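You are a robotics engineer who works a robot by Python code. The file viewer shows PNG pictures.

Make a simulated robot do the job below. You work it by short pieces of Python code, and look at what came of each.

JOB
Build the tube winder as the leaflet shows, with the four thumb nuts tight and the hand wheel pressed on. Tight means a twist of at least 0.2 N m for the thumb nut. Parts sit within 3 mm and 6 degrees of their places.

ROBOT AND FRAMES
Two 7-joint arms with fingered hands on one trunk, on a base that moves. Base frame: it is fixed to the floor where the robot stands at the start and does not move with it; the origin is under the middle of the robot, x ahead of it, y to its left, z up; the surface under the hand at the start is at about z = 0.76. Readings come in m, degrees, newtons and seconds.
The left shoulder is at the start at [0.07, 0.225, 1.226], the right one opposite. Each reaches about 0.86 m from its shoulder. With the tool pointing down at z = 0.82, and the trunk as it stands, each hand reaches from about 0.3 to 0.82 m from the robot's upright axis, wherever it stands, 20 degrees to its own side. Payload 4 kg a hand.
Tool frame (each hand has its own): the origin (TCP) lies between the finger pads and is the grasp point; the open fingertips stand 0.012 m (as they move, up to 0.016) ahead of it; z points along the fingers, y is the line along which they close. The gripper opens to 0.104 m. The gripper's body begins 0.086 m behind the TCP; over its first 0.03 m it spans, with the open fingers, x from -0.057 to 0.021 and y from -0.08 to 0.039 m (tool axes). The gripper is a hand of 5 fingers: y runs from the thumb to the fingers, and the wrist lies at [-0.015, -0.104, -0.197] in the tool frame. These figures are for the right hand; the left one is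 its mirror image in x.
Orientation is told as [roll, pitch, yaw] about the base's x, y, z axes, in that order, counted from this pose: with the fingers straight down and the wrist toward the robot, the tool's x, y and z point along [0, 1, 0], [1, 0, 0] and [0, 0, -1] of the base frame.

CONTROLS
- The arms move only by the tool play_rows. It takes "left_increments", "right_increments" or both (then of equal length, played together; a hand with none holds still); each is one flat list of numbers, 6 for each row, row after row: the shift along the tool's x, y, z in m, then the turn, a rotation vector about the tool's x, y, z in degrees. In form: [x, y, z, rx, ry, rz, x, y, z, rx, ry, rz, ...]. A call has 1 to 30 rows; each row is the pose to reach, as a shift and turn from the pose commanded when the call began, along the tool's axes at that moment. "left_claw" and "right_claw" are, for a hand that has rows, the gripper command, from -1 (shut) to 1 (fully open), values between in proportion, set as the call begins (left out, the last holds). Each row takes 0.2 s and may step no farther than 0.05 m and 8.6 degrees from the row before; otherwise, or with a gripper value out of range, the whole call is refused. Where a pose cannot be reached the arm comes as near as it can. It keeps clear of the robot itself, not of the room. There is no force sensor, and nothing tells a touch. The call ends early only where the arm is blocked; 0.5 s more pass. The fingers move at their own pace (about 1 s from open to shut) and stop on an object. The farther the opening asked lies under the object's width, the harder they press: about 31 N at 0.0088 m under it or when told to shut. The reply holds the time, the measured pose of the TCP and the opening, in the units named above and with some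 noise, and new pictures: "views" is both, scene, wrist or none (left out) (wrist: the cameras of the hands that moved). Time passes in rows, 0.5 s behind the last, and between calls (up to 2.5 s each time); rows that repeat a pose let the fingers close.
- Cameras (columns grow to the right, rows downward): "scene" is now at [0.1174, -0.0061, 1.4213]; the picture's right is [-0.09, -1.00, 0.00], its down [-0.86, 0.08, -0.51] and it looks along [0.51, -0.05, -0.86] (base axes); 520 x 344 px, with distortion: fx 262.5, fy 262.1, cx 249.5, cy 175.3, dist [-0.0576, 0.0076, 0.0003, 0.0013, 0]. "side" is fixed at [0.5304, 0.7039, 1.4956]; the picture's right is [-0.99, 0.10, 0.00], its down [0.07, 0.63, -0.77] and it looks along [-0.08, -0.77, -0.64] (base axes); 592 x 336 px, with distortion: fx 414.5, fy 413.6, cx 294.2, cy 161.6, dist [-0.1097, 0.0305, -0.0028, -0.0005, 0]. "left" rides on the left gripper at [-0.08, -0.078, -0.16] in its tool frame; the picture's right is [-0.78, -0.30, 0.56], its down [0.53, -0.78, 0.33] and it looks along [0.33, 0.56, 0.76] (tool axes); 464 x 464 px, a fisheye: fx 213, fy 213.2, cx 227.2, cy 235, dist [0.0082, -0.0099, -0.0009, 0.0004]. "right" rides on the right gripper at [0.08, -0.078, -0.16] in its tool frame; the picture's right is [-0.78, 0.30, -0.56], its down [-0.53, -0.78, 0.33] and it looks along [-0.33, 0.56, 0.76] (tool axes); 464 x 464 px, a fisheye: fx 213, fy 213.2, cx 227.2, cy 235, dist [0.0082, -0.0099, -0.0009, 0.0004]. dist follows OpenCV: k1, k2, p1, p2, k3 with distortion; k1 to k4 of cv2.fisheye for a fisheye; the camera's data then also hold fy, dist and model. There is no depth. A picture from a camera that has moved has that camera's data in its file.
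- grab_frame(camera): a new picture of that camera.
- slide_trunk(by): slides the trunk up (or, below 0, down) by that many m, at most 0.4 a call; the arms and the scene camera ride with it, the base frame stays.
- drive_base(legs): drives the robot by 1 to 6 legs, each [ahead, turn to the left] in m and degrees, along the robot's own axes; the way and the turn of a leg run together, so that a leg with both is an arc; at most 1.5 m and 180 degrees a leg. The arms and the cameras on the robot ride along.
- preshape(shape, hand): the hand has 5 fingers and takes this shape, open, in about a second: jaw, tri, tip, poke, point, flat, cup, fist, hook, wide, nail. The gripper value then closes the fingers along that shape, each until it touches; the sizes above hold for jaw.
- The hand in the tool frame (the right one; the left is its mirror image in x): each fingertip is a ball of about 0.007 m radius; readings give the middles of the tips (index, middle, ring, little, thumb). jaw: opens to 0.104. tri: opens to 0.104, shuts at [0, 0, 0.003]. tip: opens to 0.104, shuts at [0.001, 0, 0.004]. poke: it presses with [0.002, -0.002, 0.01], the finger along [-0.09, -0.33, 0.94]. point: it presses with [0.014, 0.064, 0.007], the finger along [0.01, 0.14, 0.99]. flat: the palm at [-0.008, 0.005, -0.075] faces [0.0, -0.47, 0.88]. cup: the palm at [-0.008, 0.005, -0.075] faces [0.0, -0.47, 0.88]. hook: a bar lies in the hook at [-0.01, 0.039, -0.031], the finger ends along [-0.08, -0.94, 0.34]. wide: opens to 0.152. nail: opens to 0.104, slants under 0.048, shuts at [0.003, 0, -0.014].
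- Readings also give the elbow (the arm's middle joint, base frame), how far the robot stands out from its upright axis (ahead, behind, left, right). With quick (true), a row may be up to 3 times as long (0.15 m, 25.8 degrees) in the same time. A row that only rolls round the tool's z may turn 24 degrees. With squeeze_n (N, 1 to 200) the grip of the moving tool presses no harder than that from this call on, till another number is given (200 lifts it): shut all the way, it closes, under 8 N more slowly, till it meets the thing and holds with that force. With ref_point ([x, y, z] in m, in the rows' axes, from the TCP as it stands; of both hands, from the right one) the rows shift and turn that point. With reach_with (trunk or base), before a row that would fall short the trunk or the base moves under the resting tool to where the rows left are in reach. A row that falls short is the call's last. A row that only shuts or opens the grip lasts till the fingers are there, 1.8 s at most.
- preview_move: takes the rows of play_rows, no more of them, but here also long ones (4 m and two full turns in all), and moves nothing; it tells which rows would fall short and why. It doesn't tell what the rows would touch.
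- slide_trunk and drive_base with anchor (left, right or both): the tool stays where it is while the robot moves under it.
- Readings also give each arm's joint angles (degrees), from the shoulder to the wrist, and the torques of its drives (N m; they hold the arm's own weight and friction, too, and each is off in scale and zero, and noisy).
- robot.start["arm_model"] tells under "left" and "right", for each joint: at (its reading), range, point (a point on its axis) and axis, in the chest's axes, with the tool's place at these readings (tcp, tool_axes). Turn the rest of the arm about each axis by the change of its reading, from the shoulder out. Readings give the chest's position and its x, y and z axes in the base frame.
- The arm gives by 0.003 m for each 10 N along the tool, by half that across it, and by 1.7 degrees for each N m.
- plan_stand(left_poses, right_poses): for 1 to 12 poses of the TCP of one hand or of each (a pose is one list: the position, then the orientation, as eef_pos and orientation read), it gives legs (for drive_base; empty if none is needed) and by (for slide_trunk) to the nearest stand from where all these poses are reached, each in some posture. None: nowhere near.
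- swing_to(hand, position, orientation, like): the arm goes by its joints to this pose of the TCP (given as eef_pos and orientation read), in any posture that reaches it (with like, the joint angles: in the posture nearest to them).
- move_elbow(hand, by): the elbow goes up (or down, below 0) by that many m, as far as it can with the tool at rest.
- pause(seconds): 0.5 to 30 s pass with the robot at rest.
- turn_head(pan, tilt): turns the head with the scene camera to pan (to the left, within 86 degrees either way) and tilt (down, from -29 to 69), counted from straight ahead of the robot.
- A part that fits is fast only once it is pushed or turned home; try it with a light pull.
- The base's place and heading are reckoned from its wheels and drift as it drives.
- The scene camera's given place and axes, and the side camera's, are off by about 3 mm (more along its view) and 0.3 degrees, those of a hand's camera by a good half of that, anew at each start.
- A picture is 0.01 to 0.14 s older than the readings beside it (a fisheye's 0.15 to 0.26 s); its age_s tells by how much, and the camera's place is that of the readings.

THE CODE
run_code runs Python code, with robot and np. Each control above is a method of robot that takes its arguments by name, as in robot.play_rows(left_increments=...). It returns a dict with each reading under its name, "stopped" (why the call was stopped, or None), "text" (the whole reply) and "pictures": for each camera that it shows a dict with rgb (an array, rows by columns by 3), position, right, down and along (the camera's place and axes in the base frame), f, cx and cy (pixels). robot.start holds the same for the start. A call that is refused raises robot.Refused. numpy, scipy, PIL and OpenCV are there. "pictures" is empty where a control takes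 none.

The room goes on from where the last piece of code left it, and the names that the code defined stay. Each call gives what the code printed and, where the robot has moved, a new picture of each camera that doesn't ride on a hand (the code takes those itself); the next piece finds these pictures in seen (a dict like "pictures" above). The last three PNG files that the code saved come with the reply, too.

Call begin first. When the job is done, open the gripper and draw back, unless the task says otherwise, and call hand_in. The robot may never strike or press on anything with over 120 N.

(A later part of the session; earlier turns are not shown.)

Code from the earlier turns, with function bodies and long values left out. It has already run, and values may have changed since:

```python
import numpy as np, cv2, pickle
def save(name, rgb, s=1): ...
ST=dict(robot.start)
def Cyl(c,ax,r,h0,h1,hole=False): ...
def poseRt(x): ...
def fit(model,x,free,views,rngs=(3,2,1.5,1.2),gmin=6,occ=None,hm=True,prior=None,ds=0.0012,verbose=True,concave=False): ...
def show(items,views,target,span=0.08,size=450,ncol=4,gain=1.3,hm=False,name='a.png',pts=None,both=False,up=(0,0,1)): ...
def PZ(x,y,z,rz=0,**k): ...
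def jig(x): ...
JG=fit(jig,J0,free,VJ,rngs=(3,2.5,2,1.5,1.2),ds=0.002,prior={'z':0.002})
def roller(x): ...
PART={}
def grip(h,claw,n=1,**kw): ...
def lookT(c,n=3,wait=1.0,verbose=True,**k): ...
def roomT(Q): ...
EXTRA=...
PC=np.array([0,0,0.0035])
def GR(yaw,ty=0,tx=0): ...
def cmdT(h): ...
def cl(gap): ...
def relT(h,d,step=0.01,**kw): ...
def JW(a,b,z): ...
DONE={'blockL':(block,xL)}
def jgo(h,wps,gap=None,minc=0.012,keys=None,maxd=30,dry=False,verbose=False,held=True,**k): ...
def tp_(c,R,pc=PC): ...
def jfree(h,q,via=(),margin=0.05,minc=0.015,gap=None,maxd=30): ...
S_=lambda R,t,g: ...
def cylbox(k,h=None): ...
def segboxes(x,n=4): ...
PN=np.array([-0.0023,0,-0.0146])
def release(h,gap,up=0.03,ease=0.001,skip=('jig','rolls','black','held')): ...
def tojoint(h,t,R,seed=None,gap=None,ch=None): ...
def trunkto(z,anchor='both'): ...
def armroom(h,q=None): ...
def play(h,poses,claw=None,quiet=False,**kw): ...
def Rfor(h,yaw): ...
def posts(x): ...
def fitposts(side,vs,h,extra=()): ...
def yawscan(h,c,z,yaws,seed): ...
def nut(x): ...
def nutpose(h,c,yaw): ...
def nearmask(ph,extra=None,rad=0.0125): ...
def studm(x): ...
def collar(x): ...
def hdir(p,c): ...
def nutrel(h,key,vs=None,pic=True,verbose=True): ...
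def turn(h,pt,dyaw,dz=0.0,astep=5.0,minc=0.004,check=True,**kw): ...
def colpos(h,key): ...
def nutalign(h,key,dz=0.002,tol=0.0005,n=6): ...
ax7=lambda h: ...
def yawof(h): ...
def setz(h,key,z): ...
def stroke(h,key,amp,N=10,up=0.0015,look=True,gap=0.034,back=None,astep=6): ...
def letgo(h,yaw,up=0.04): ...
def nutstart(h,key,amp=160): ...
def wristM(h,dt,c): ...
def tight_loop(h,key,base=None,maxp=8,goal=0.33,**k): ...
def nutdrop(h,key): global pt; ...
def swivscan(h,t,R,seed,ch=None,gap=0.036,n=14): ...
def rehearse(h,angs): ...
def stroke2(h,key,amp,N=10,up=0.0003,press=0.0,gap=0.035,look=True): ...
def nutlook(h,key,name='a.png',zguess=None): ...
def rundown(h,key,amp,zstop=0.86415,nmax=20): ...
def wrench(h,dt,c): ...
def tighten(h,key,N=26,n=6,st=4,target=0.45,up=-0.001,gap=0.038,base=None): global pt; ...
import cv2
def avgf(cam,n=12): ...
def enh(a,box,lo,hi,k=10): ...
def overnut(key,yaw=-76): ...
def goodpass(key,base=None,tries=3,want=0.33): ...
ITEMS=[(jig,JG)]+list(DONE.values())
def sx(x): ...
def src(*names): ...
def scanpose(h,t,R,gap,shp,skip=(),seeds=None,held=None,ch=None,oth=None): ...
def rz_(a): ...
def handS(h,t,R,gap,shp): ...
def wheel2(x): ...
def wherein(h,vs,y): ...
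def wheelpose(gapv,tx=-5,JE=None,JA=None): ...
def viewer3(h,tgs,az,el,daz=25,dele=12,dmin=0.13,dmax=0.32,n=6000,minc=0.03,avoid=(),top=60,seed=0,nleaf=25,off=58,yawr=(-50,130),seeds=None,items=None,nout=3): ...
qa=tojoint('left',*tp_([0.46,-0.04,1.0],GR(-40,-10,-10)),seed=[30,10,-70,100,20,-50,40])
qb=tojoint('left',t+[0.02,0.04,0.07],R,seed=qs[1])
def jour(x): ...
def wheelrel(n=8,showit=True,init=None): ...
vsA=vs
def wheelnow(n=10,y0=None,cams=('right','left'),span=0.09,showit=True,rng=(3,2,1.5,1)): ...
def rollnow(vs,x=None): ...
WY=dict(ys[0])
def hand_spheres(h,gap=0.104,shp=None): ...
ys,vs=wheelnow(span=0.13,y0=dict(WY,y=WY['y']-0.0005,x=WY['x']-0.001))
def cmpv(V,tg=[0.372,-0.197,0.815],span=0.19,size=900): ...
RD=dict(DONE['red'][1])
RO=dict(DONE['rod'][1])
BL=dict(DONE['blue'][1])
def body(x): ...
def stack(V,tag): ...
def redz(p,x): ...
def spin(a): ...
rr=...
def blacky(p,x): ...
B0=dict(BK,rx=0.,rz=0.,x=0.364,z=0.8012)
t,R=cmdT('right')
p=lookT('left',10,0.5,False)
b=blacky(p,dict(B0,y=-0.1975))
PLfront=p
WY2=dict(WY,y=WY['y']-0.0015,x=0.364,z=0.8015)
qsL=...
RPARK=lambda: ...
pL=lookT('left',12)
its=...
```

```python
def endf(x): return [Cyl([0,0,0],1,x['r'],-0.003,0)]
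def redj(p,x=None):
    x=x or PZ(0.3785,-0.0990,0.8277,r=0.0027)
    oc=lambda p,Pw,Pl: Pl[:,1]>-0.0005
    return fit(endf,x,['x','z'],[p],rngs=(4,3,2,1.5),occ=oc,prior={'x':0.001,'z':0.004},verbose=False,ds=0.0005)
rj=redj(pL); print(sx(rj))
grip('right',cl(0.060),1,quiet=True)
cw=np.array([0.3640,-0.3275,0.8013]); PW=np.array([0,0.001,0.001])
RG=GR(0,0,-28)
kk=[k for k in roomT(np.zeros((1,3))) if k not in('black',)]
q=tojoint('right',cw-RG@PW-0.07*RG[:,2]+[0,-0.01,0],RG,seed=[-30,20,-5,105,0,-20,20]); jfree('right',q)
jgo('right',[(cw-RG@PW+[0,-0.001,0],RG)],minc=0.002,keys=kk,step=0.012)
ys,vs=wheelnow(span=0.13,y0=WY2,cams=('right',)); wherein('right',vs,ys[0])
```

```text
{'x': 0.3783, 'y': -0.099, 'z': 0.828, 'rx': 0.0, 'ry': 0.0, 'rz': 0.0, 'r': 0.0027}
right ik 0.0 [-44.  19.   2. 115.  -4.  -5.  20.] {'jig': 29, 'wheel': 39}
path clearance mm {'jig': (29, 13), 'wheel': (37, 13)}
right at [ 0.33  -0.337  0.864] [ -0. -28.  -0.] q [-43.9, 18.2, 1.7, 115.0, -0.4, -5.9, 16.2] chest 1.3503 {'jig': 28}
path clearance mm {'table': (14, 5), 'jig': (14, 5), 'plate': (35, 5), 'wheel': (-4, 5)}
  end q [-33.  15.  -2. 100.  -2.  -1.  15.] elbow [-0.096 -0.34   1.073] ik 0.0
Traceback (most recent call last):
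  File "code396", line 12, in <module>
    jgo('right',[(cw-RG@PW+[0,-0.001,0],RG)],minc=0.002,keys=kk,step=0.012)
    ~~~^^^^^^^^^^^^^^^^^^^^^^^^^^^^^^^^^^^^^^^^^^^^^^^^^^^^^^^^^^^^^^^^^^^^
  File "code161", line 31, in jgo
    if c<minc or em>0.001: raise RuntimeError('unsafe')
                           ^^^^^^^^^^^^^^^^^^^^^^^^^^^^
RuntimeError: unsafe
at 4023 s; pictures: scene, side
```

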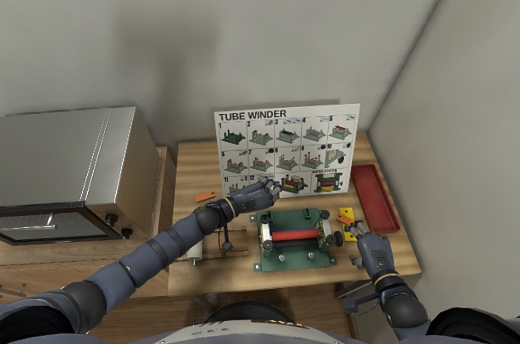

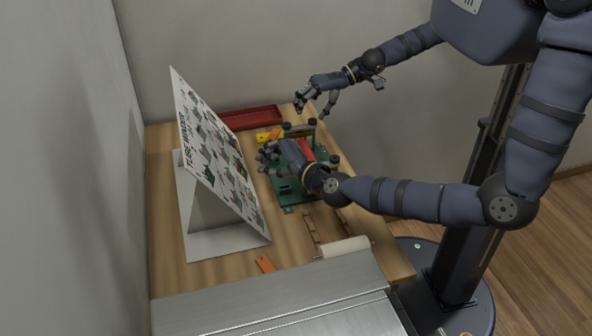

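```python
EXTRA['wheel']=[([0.364-a,-0.334,0.8013-b],[0.364+a,-0.320,0.8013+b]) for a,b in[(0.023*np.cos(t),0.023*np.sin(t)) for t in np.radians([15,30,45,60,75])]]+[([0.355,-0.322,0.792],[0.374,-0.307,0.811])]
RG=GR(0,0,-15)
jgo('right',[(cw-RG@PW-0.06*RG[:,2]+[0,-0.005,0],RG),(cw-RG@PW+[0,-0.001,0],RG)],minc=0.002,keys=kk,step=0.012)
ys,vs=wheelnow(span=0.13,y0=WY2,cams=('right',)); wherein('right',vs,ys[0])
```

```text
path clearance mm {'table': (22, 8), 'jig': (15, 8), 'plate': (28, 8), 'wheel': (5, 8)}
  end q [-30.  20.  -6. 106.   2. -22.  16.] elbow [-0.079 -0.371  1.073] ik 0.0002
right at [ 0.363 -0.328  0.802] [  0. -15.   0.] q [-30.6, 20.1, -5.2, 106.3, 1.7, -22.0, 16.0] chest 1.3505 {'table': 23, 'jig': 15, 'plate': 29, 'wheel': 5}
right hub face [ 364.2 -309.7  801.9] axis [-0.004  1.     0.007] vs held mm [ 0.3 -0.1  0.2]
tips axial [15.6 -2.5  7.1] radial [36.1 36.1 38.6] disc centre in tool [-1.   0.7  1.3] axis [ 1.    -0.002 -0.012]
at 4025 s; pictures: scene, side, a.png
```

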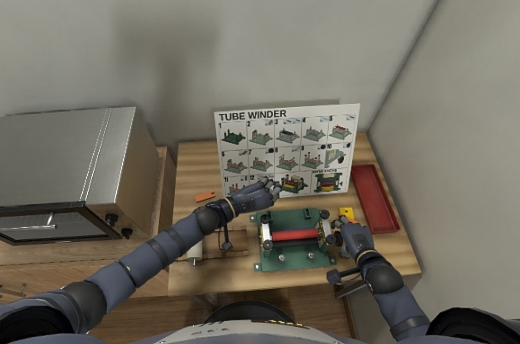

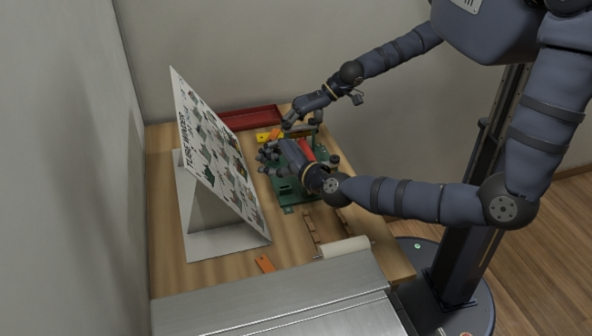

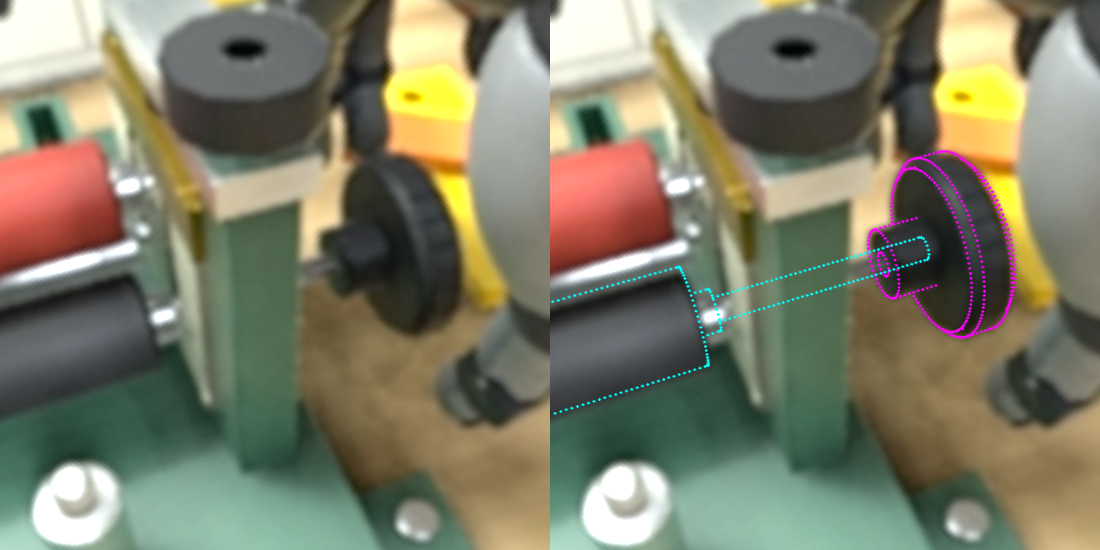

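```python
relT('right',[0,-0.001,0],minc=-0.03,skip=('black','wheel'),quiet=True)
def wstroke(n=6,st=5,stop=0.8255):
    global rj
    grip('right',cl(0.050),1,quiet=True); grip('right',-1,2,squeeze_n=4,quiet=True); grip('right',-1,1,squeeze_n=5,quiet=True); k=0; fr=[]
    for i in range(n):
        spin(st); k+=st; p=lookT('left',4,0.5,False); rj=redj(p,rj); fr.append(p)
        print(k,'red journal u,z',round(rj['x']*1000,2),round(rj['z']*1000,2),'gap',ST['right_finger_gap'],'room',round(armroom('right'),3))
        if rj['z']<stop: break
    return k,fr
k,fr=wstroke()
pr=lookT('right',6,0,False)
save('a.png',np.hstack([show([],[fr[-1]],[0.378,-0.10,0.815],0.07,600,1,gain=1.5,name=None),show([],[pr],[0.37,-0.28,0.812],0.11,600,1,gain=2.0,name=None)]))
```

```text
5 red journal u,z 378.24 827.8 gap 0.0393 room 0.135
10 red journal u,z 377.7 827.95 gap 0.0384 room 0.123
15 red journal u,z 378.09 828.16 gap 0.038 room 0.117
20 red journal u,z 378.09 828.09 gap 0.0377 room 0.111
25 red journal u,z 377.53 828.29 gap 0.0376 room 0.107
30 red journal u,z 377.5 828.34 gap 0.0364 room 0.104
at 4046 s; pictures: scene, side, a.png
```

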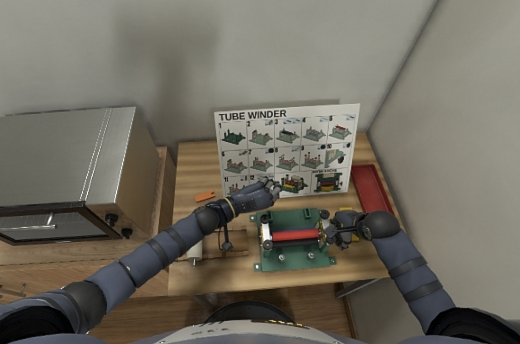

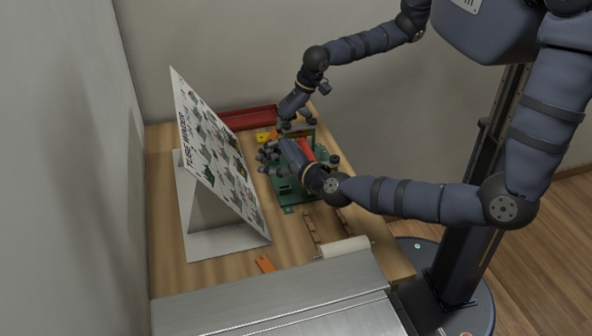

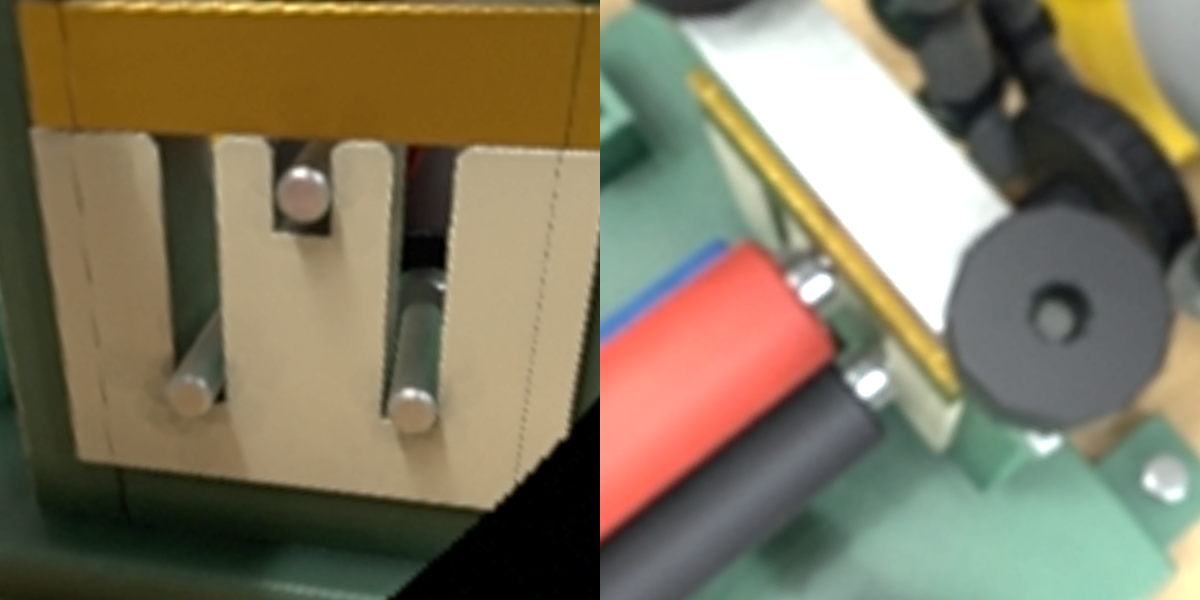

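```python
grip('right',cl(0.060),3,quiet=True)
pr=lookT('right',12,0.5,False); print(np.round(pr['position'],3))
T=[show([],[pr],[0.375,-0.265,0.815],0.05,600,1,gain=1.8,name=None,up=(1,0,0)),show([],[pr],[0.375,-0.13,0.815],0.05,600,1,gain=1.8,name=None,up=(1,0,0))]
for k in range(3): spin(-10)
pr2=lookT('right',12,0.5,False); print(np.round(pr2['position'],3))
T+=[show([],[pr2],[0.375,-0.265,0.815],0.05,600,1,gain=1.8,name=None,up=(1,0,0)),show([],[pr2],[0.375,-0.13,0.815],0.05,600,1,gain=1.8,name=None,up=(1,0,0))]
save('a.png',np.vstack([np.hstack([T[1],T[0]]),np.hstack([T[3],T[2]])]))
```

```text
[ 0.33  -0.248  0.981]
[ 0.244 -0.249  0.94 ]
at 4054 s; pictures: scene, side, a.png
```

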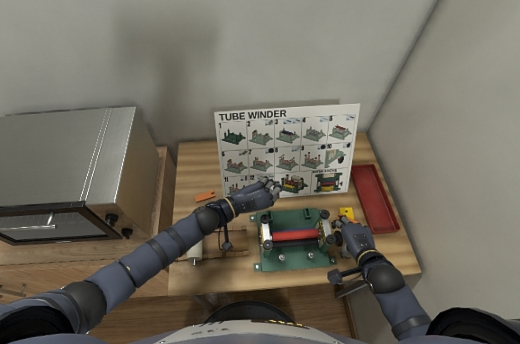

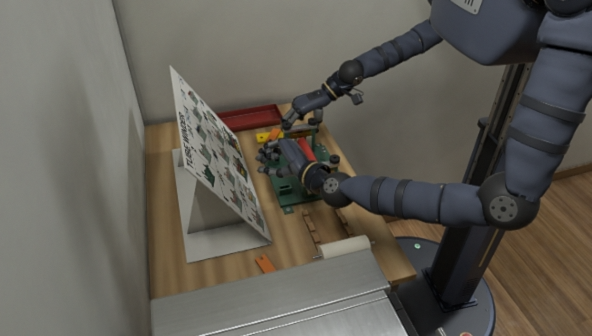

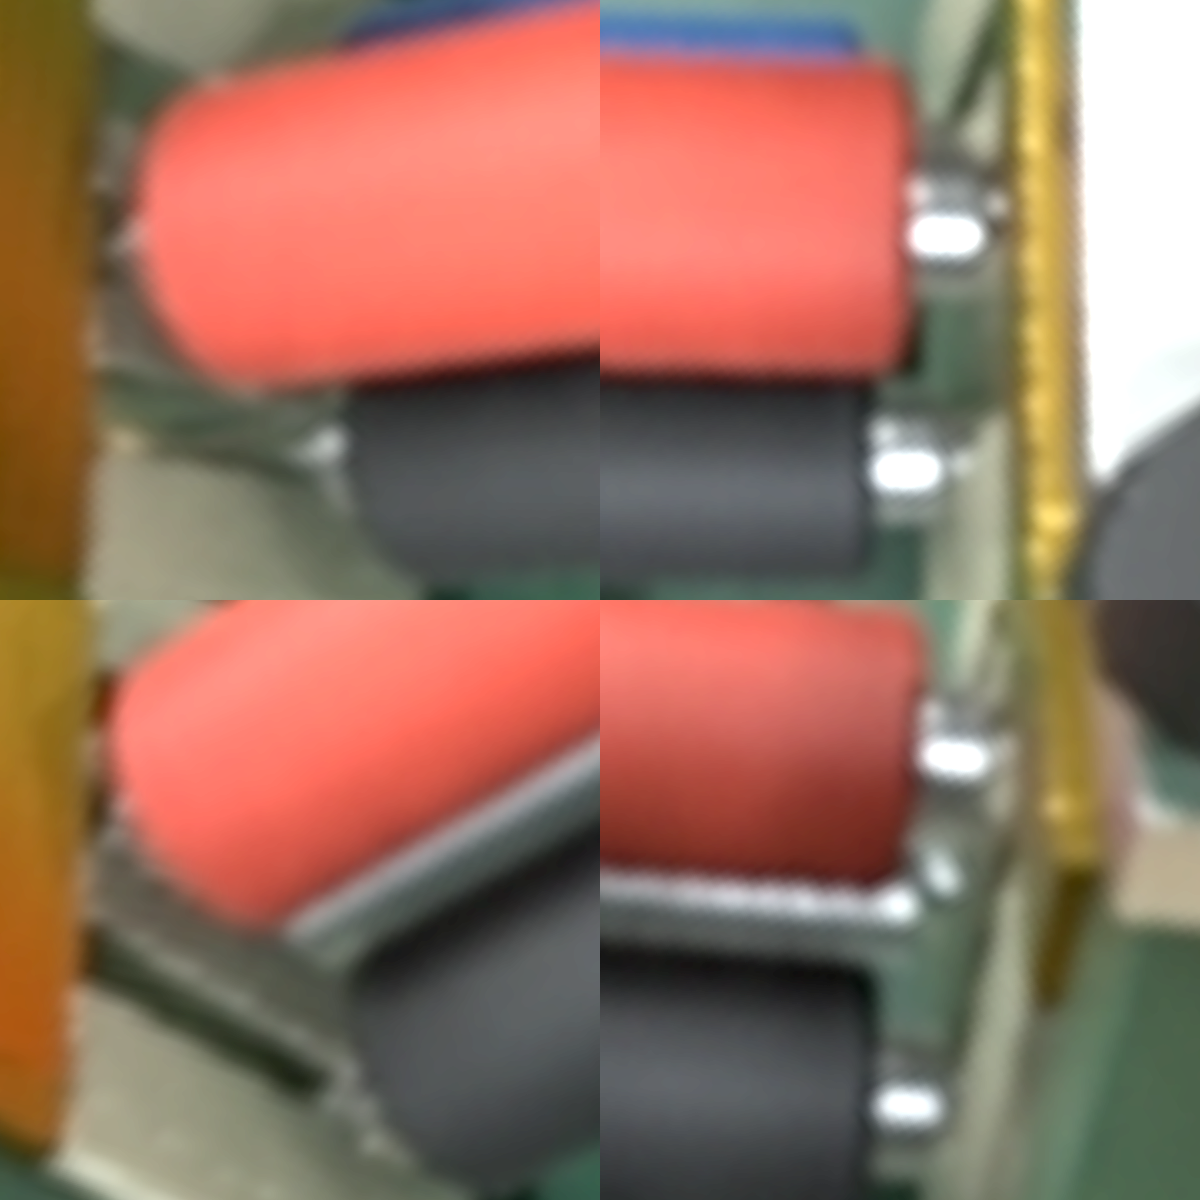

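```python
ys,vs=wheelnow(span=0.13,y0=WY2,cams=('right',),showit=False); wherein('right',vs,ys[0])
k,fr=wstroke()
grip('right',cl(0.060),3,quiet=True)
for a in [-10]*(k//10)+([-(k%10)] if k%10 else []): spin(a)
pr2=lookT('right',12,0.5,False); pl=lookT('left',6,0,False); rj=redj(pl,rj); print(sx(rj))
save('a.png',np.hstack([show([],[pl],[0.378,-0.10,0.815],0.07,600,1,gain=1.5,name=None),show([],[pr2],[0.375,-0.265,0.815],0.05,600,1,gain=1.8,name=None,up=(1,0,0))]))
```

```text
right hub face [ 364.6 -310.1  802. ] axis [-0.004  1.     0.003] vs held mm [ 0.7 -0.6  0.4]
tips axial [13.  -3.8  4.5] radial [36.  35.8 39.6] disc centre in tool [0.9 1.5 1.2] axis [ 1.     0.002 -0.008]
5 red journal u,z 378.03 828.26 gap 0.0362 room 0.13
10 red journal u,z 378.06 828.2 gap 0.037 room 0.122
15 red journal u,z 377.48 828.4 gap 0.0366 room 0.114
20 red journal u,z 377.92 828.52 gap 0.0366 room 0.108
25 red journal u,z 377.54 828.68 gap 0.0347 room 0.105
30 red journal u,z 377.84 828.58 gap 0.0343 room 0.103
{'x': 0.3779, 'y': -0.099, 'z': 0.8286, 'rx': 0.0, 'ry': 0.0, 'rz': 0.0, 'r': 0.0027}
at 4073 s; pictures: scene, side, a.png
```

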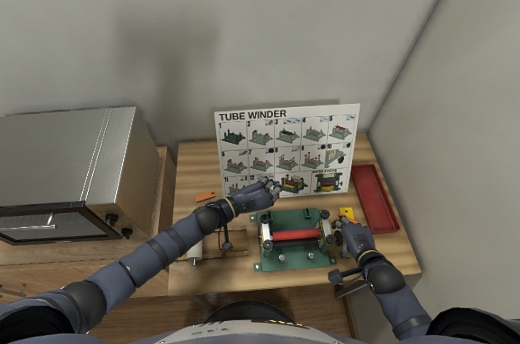

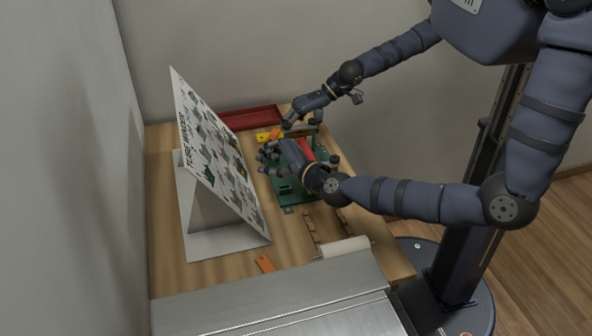

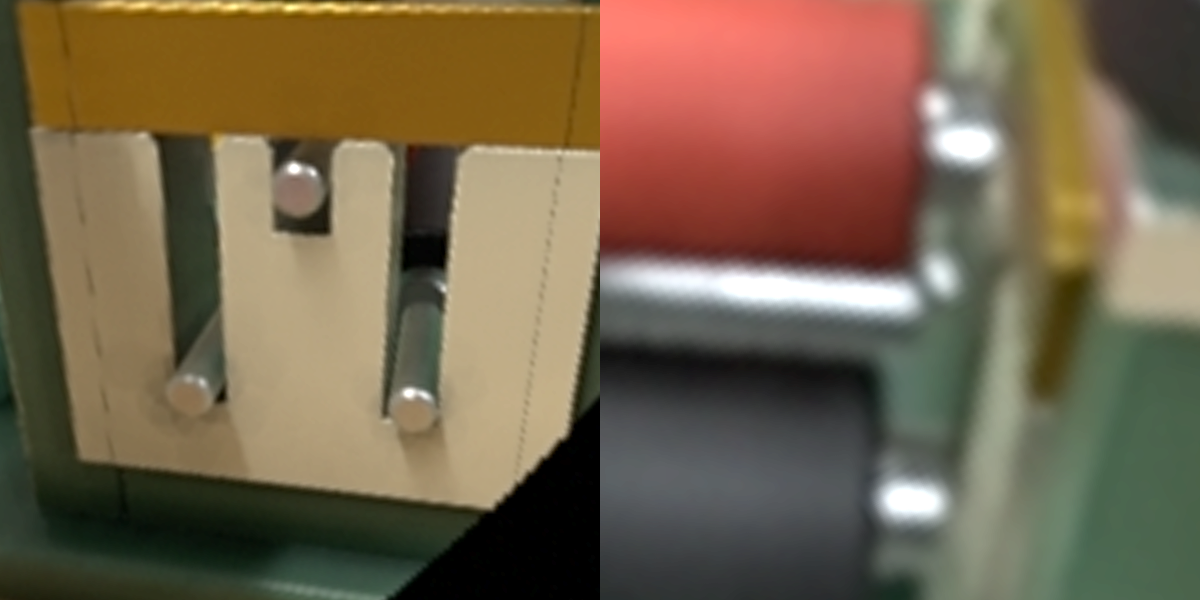

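```python
t,R=cmdT('right'); jgo('right',[(t-0.07*R[:,2]+[0,-0.008,0],R)],minc=0.002,keys=kk); RPARK()
TG=np.array([0.376,-0.129,0.812])
VQ={}
for nm,az,el in(('f55',180,55),('f78',180,78),('b75',0,72),('b45',0,45),('f25',180,22)):
    print(nm); daz=np.degrees(np.arcsin(min(1,np.sin(np.radians(3))/np.cos(np.radians(el)))))
    VQ[nm]=viewer3('left',[TG],az,el,daz=daz,dele=4,dmin=0.10,dmax=0.19,n=8000,minc=0.025,top=40,nleaf=0,nout=1,off=55,seeds=([10,30,-35,105,0,-50,20],[45,20,-90,90,20,-50,40]))
```

```text
path clearance mm {'table': (21, 0), 'jig': (16, 0), 'plate': (28, 0), 'wheel': (5, 0)}
  end q [-37.  25.  -1. 121.   5. -30.  19.] elbow [-0.107 -0.395  1.101] ik 0.0
right at [ 0.345 -0.337  0.87 ] [  0. -15.   0.] q [-37.6, 25.0, -1.2, 121.2, 4.6, -30.3, 18.6] chest 1.3502 {}
right ik 0.0 [  2.  -2.  43. 113.  48. -86. -59.] {'rwall': 38}
path clearance mm {'rwall': (38, 15), 'jig': (32, 0)}
  dt 1.1 chest 1.3503 elbow mm 39 err [ 0.4 -0.9 -0.2] {}
  dt 1.0 chest 1.3501 elbow mm 83 err [ 0.8 -0.1 -1.4] {}
right at [ 0.439 -0.42   0.973] [  0. -20.  20.] q [-7.2, 9.7, 32.6, 113.1, 56.4, -73.6, -49.6] chest 1.3501 {}
f55
593 candidates
viewer d 0.111 az 181 el 53 at [ 0.475 -0.057  0.828] [-12. -44.   9.] [ -6.   3. -46.  76. -98. -50. 118.] {'jig': 20}
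f78
415 candidates
viewer d 0.104 az 166 el 78 at [ 0.481 -0.011  0.817] [ 37.  15. -30.] [ 15.   4. -54.  82. -24. -80.  14.] {'table': 37, 'jig': 22}
b75
53 candidates
viewer d 0.136 az -6 el 73 at [0.358 0.024 0.842] [36. 15. 38.] [  65.    5. -120.   85.   67.  -97.  120.] {'rolls': 33}
b45
0 candidates
f25
627 candidates
viewer d 0.101 az 182 el 26 at [0.424 0.001 0.886] [ 59. -34. -24.] [ -3.   4. -61.  81. -91. -84.  59.] {'jig': 36}
at 4078 s; pictures: scene, side
```

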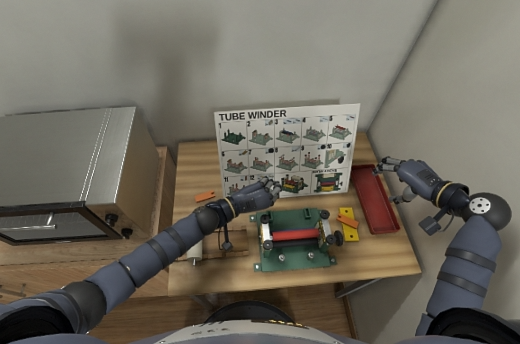

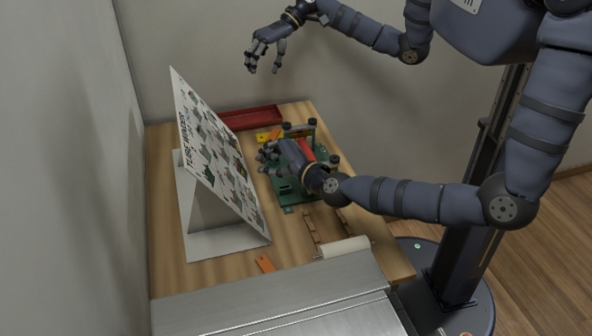

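```python
PV={}
for nm in('f25','f78'):
    jfree('left',VQ[nm][0]); PV[nm]=lookT('left',12)
def ends(vv=-0.1316):
    return [(body,dict(RD,x=0.378,y=-0.1972,z=0.8287,rx=0.,rz=0.)),(body,dict(B0,y=-0.197)),(body,dict(BL,x=0.3917,z=0.8012,rx=0.,rz=0.))]
save('a.png',np.vstack([show(ends(),[PV[nm]],TG,0.055,650,2,gain=1.8,name=None,both=True,up=(1,0,0),pts=[[0.378,-0.1255,0.8087],[0.371,-0.1255,0.8148],[0.367,-0.1255,0.8165]]) for nm in PV]))
```

```text
path clearance mm {'jig': (25, 0)}
left at [0.424 0.001 0.886] [ 58.7 -33.5 -24.3] q [-3.6, 3.5, -59.7, 80.8, -92.3, -83.7, 58.7] chest 1.3499 {}
loc left 61 med 0.042 d [-0.44  0.49  0.18] [-0.22  0.14 -0.08] tool-cmd(T) mm [0.47 0.53 0.03] [-0.08  0.1   0.07]
path clearance mm {'table': (37, 13), 'jig': (22, 13), 'self': (39, 5)}
left at [ 0.482 -0.011  0.816] [ 36.8  15.  -29.8] q [17.2, 5.8, -57.2, 82.5, -21.7, -80.7, 16.9] chest 1.3498 {'jig': 22}
loc left 71 med 0.052 d [-0.35  0.91  0.29] [-0.06 -0.01 -0.02] tool-cmd(T) mm [ 0.54 -0.47  0.06] [-0.09 -0.18 -0.03]
at 4090 s; pictures: scene, side, a.png
```

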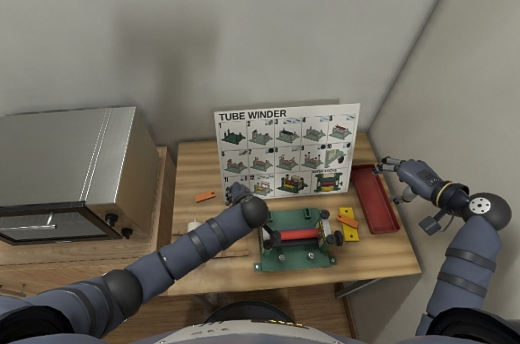

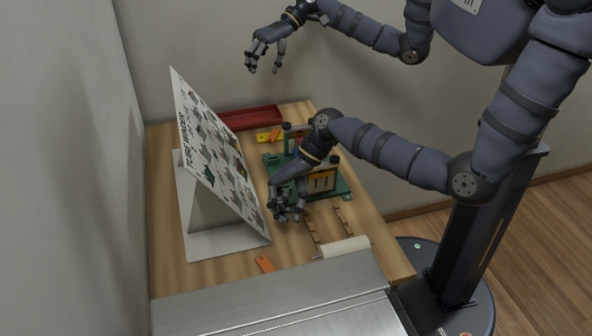

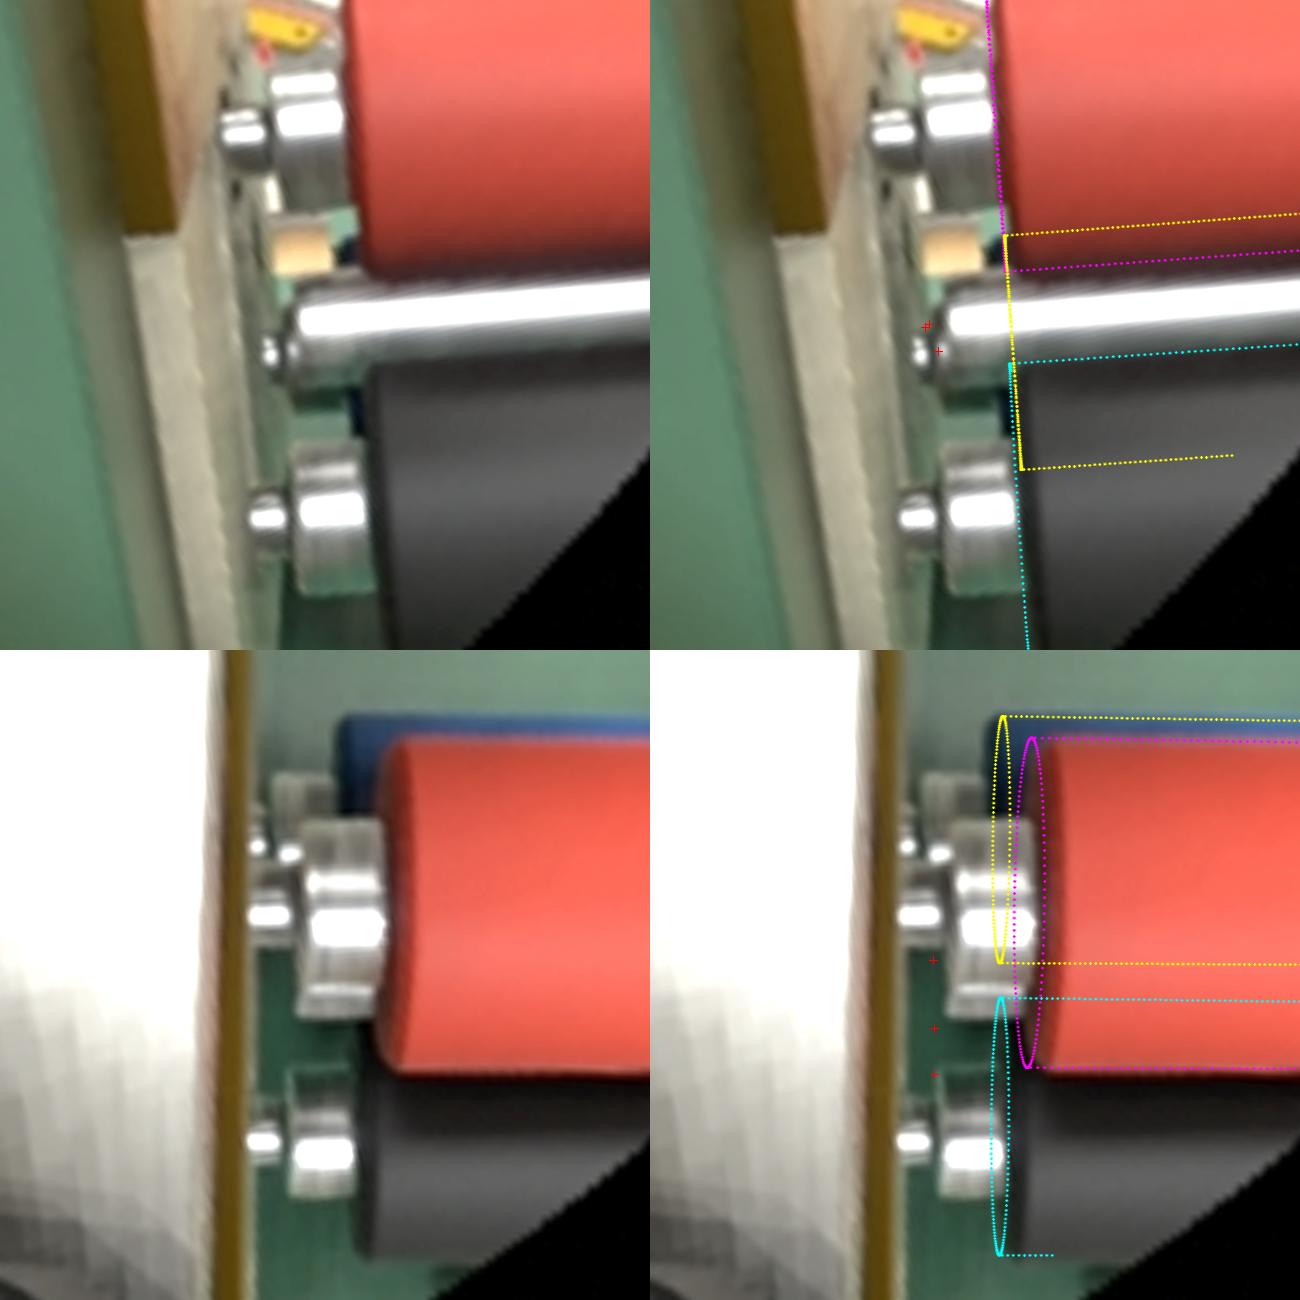

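```python
T=[show([],[PV['f25']],[0.378,-0.129,0.811],0.024,600,1,gain=1.6,name=None,up=(1,0,0)),show([],[PV['f78']],[0.378,-0.129,0.811],0.024,600,1,gain=1.6,name=None,up=(1,0,0)),show([],[PV['f25']],[0.378,-0.2,0.811],0.06,600,1,gain=1.6,name=None,up=(0,0,1))]
T+=[show([],[v],[0.378,-0.264,0.811],0.036,600,1,gain=2.2,name=None) for v in(vsA[1],PLfront,vsA[0])]
for t in T:
    for k in range(0,601,50): cv2.line(t,(0,k),(8,k),(255,255,0),1)
save('a.png',np.vstack([np.hstack(T[:3]),np.hstack(T[3:])]))
```

```text
at 4090 s; pictures: a.png
```

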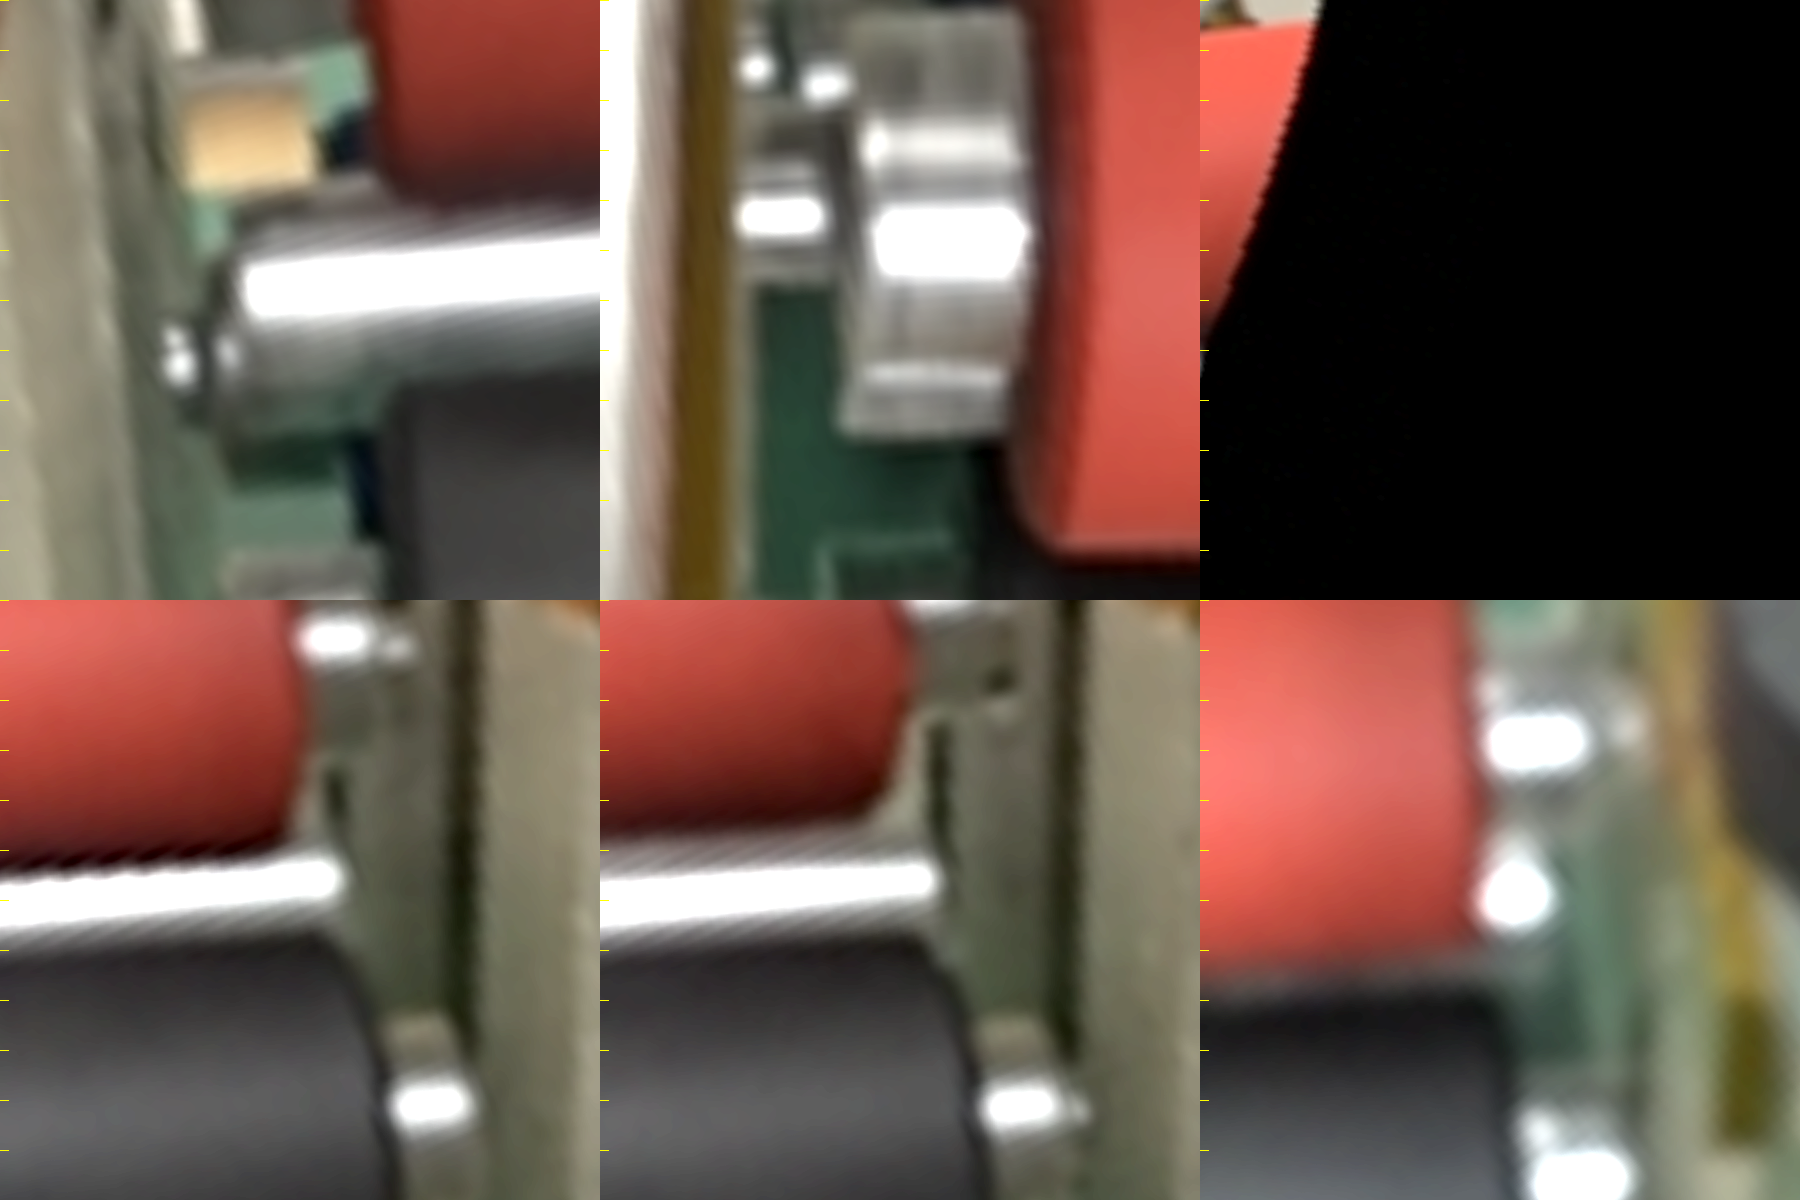

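```python
TGR=np.array([0.376,-0.2648,0.812])
for nm,az,el in(('r30',180,30),('r78',180,76)):
    daz=np.degrees(np.arcsin(min(1,np.sin(np.radians(2))/np.cos(np.radians(el)))))
    VQ[nm]=viewer3('left',[TGR],az,el,daz=daz,dele=4,dmin=0.10,dmax=0.19,n=8000,minc=0.027,top=60,nleaf=25,nout=1,off=55,seeds=([10,30,-35,105,0,-50,20],[45,20,-90,90,20,-50,40],[5,0,-75,70,-95,-65,80]))
VQ['R30']=viewer3('right',[TGR],180,30,daz=2.5,dele=4,dmin=0.10,dmax=0.19,n=8000,minc=0.027,top=60,nleaf=25,nout=1,off=55,seeds=([-10,14,30,113,58,-70,-47],[-30,20,-5,105,0,-20,20]))
```

```text
329 candidates
266 candidates
viewer d 0.11 az 172 el 76 at [ 0.527 -0.243  0.84 ] [ 38.   1. -59.] [  51.  -14. -106.   54.    3.  -56.   43.] {'leaf': 22, 'jig': 26, 'self': 29}
453 candidates
viewer d 0.1 az 182 el 27 at [ 0.443 -0.389  0.876] [-56. -30.  28.] [-25.   9.  -1.  97.  50.  17. -86.] {'jig': 30}
at 4090 s; pictures: none, as the robot has not moved
```

```python
jfree('left',qa)
jfree('right',VQ['R30'][0]); PV['R30']=lookT('right',12)
def rol(x): return [Cyl([0,0,0],0,x['r'],-x['hl']+0.001,x['hl']-0.001),Cyl([0,0,0],0,0.006,-x['hc'],x['hc']),Cyl([0,0,0],0,0.0027,-0.09,0.09)]
def rodm(x): return [Cyl([0,0,0],0,x['r'],-x['hl']+0.001,x['hl']-0.001),Cyl([0,0,0],0,x['r']-0.001,-x['hl'],x['hl'])]
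RDn=dict(RD,x=0.378,y=-0.1969,z=0.8284,rx=0.,rz=0.,hc=0.0708); BKn=dict(B0,y=-0.1969,hc=0.0708); BLn=dict(BL,x=0.3917,y=-0.1969,z=0.8012,rx=0.,rz=0.,hc=0.0708); ROn=dict(RO,x=0.378,y=-0.1969,z=0.811,r=0.005)
its=[(rol,RDn),(rodm,ROn),(rol,BKn),DONE['blockL'],DONE['blockR']]
save('a.png',np.hstack([show(its,[PV['f25']],TG,0.05,850,1,gain=1.6,name=None),show(its,[PV['R30']],TGR,0.05,850,1,gain=1.6,name=None)]))
```

```text
path clearance mm {'table': (37, 0), 'jig': (21, 0)}
left at [ 0.459 -0.039  1.004] [-10. -10. -40.] q [32.2, 41.0, -59.4, 122.5, 30.6, -55.1, 37.7] chest 1.349 {}
path clearance mm {'rwall': (39, 0), 'jig': (30, 18)}
right at [ 0.443 -0.388  0.875] [-56.2 -29.8  27.8] q [-24.5, 10.0, -2.8, 96.8, 55.1, 18.4, -90.3] chest 1.3489 {}
loc right 62 med 0.055 d [-0.25  0.69  0.35] [-0.06 -0.02 -0.07] tool-cmd(T) mm [-0.67  1.35 -0.34] [-0.    0.3  -0.07]
at 4098 s; pictures: scene, side, a.png
```

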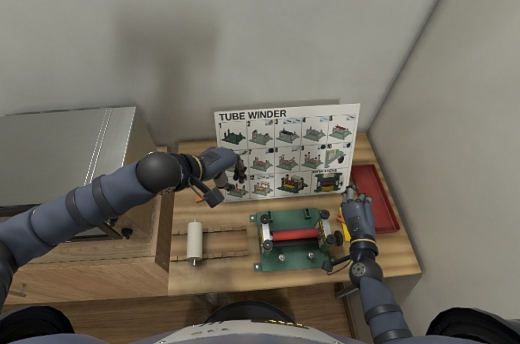

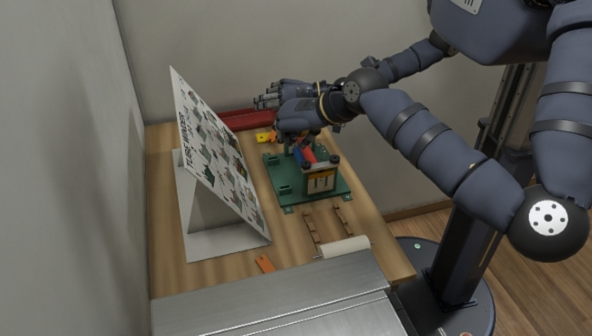

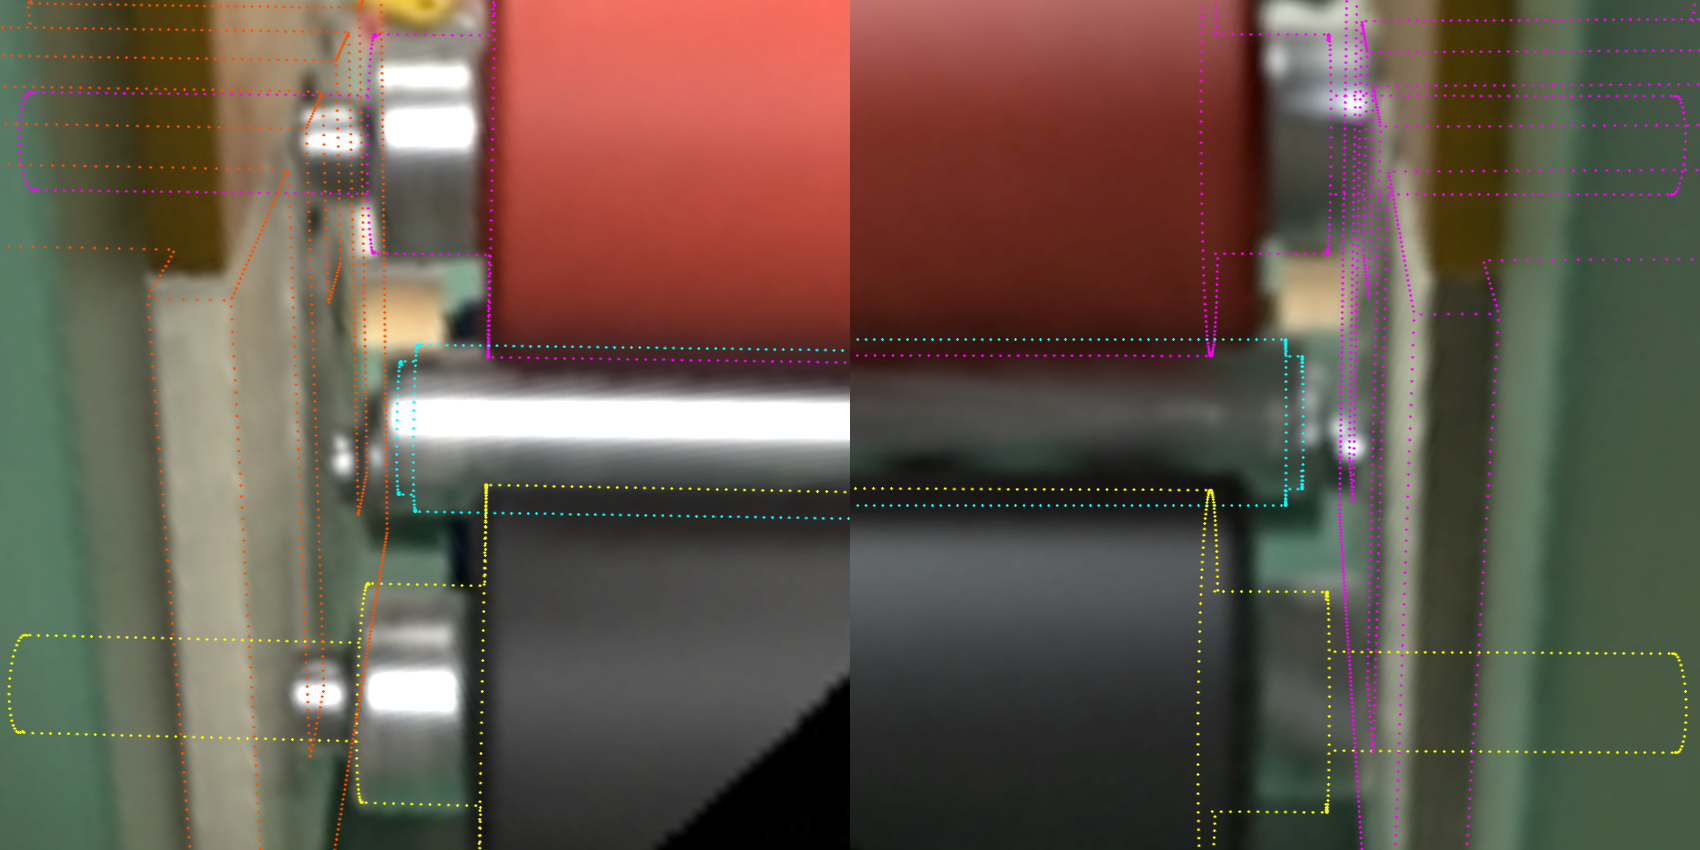

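```python
DONE['red']=(roller,dict(RDn,y=-0.1977)); DONE['black']=(roller,dict(BKn,y=-0.1973)); DONE['blue']=(roller,BLn); DONE['rod']=(roller,dict(ROn,y=-0.196))
DONE['wheel']=(wheel2,dict(WY2,y=WY2['y']-0.0004)); ITEMS=[(jig,JG)]+list(DONE.values())
RPARK()
F1=dict(PART['fork1'][1]); Rf,tf=poseRt(F1); print(np.round(Rf[:,0],2))
SOCK={'L':np.array(JW(JG['ku'],JG['kv'],0.773)),'R':np.array(JW(JG['ku'],-JG['kv'],0.773))}; print(SOCK)
pnL=PN*[1,1,1]; c=np.array([F1['x'],F1['y'],0.7685])+Rf@[-0.008,0,0]
for ty in(0,10,20):
    b=scanpose('left',*tp_(c,GR(F1['rz']+90,ty,0),pnL),0.036,'nail',skip=('table','fork1'),seeds=[[25,0,-15,70,-8,-44,45],[45,0,-80,80,0,-50,80]]); print(ty,None if b is None else (np.round(b[1]),b[2],b[3]))
for h,k,yaw in(('right','L',90),('left','R',-90)):
    for lean in(0,-8):
        R=GR(yaw,lean*(1 if h=='left' else -1),0); t=SOCK[k]+[0,0,0.0495]-R@PC
        b=scanpose(h,t,R,0.007,'tri',seeds=[[50,0,-90,80,40,-48,10]]); print(h,lean,np.round(R[:,2],2),None if b is None else (np.round(b[1]),b[2],b[3]))
    swivscan(h,t,R,b[1],gap=0.007)
```

```text
right ik 0.0 [  2.  -2.  43. 113.  48. -86. -59.] {'rwall': 38}
path clearance mm {'rwall': (38, 20), 'jig': (30, 0)}
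  dt 1.2 chest 1.3485 elbow mm 70 err [0.7 0.9 0.1] {}
  dt 1.0 chest 1.349 elbow mm 82 err [ 0.3  0.6 -0.9] {}
right at [ 0.439 -0.42   0.973] [  0. -20.  20.] q [-7.5, 9.5, 32.6, 113.3, 56.3, -73.3, -49.8] chest 1.349 {}
[ 0.28 -0.96  0.  ]
{'L': array([ 0.4597, -0.1369,  0.773 ]), 'R': array([ 0.46  , -0.2565,  0.773 ])}
0 (array([ 15.,  14., -41.,  73., -14., -58.,  68.]), {'rolls': 44}, 37)
10 (array([ 21.,  13., -50.,  69., -14., -68.,  70.]), {'leaf': 39, 'rolls': 45}, 36)
20 (array([ 29.,  12., -63.,  62., -10., -76.,  73.]), {'leaf': 25}, 35)
right 0 [ 0.  0. -1.] (array([ 54.,  31., -95.,  79.,  99., -38., -64.]), {'jig': 12, 'black': 40}, 52)
right -8 [-0.14  0.   -0.99] (array([ 52.,  28., -90.,  71., 104., -49., -67.]), {'jig': 17, 'black': 40}, 51)
(q3, room, self) [(-134, 129, 144), (-129, 120, 146), (-124, 112, 148), (-118, 104, 149), (-111, 98, 150), (-104, 94, 149), (-97, 91, 147), (-89, 91, 144), (-81, 94, 140), (-73, 99, 133), (-65, 107, 126), (-57, 118, 116), (-49, 116, 106), (-41, 113, 94), (-33, 110, 81), (-26, 107, 68), (-19, 105, 53), (-12, 105, 38), (-5, 106, 23), (1, 108, 8), (8, 111, -7)]
left 0 [ 0.  0. -1.] (array([ 52.,  -6., -92.,  52.,  79., -36., -35.]), {'jig': 12, 'black': 40}, 17)
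left -8 [-0.14 -0.   -0.99] (array([ 51.,  -9., -88.,  41.,  92., -42., -47.]), {'jig': 17, 'black': 41, 'self': 43}, 14)
(q3, room, self) [(-135, 140, 54), (-133, 140, 54), (-127, 140, 55), (-122, 140, 55), (-116, 139, 55), (-109, 138, 53), (-102, 136, 51), (-95, 135, 48), (-88, 133, 43), (-80, 131, 37), (-72, 128, 31), (-64, 126, 23), (-56, 124, 14), (-48, 122, 5), (-40, 121, -5), (-34, 120, -11)]
at 4103 s; pictures: scene, side
```

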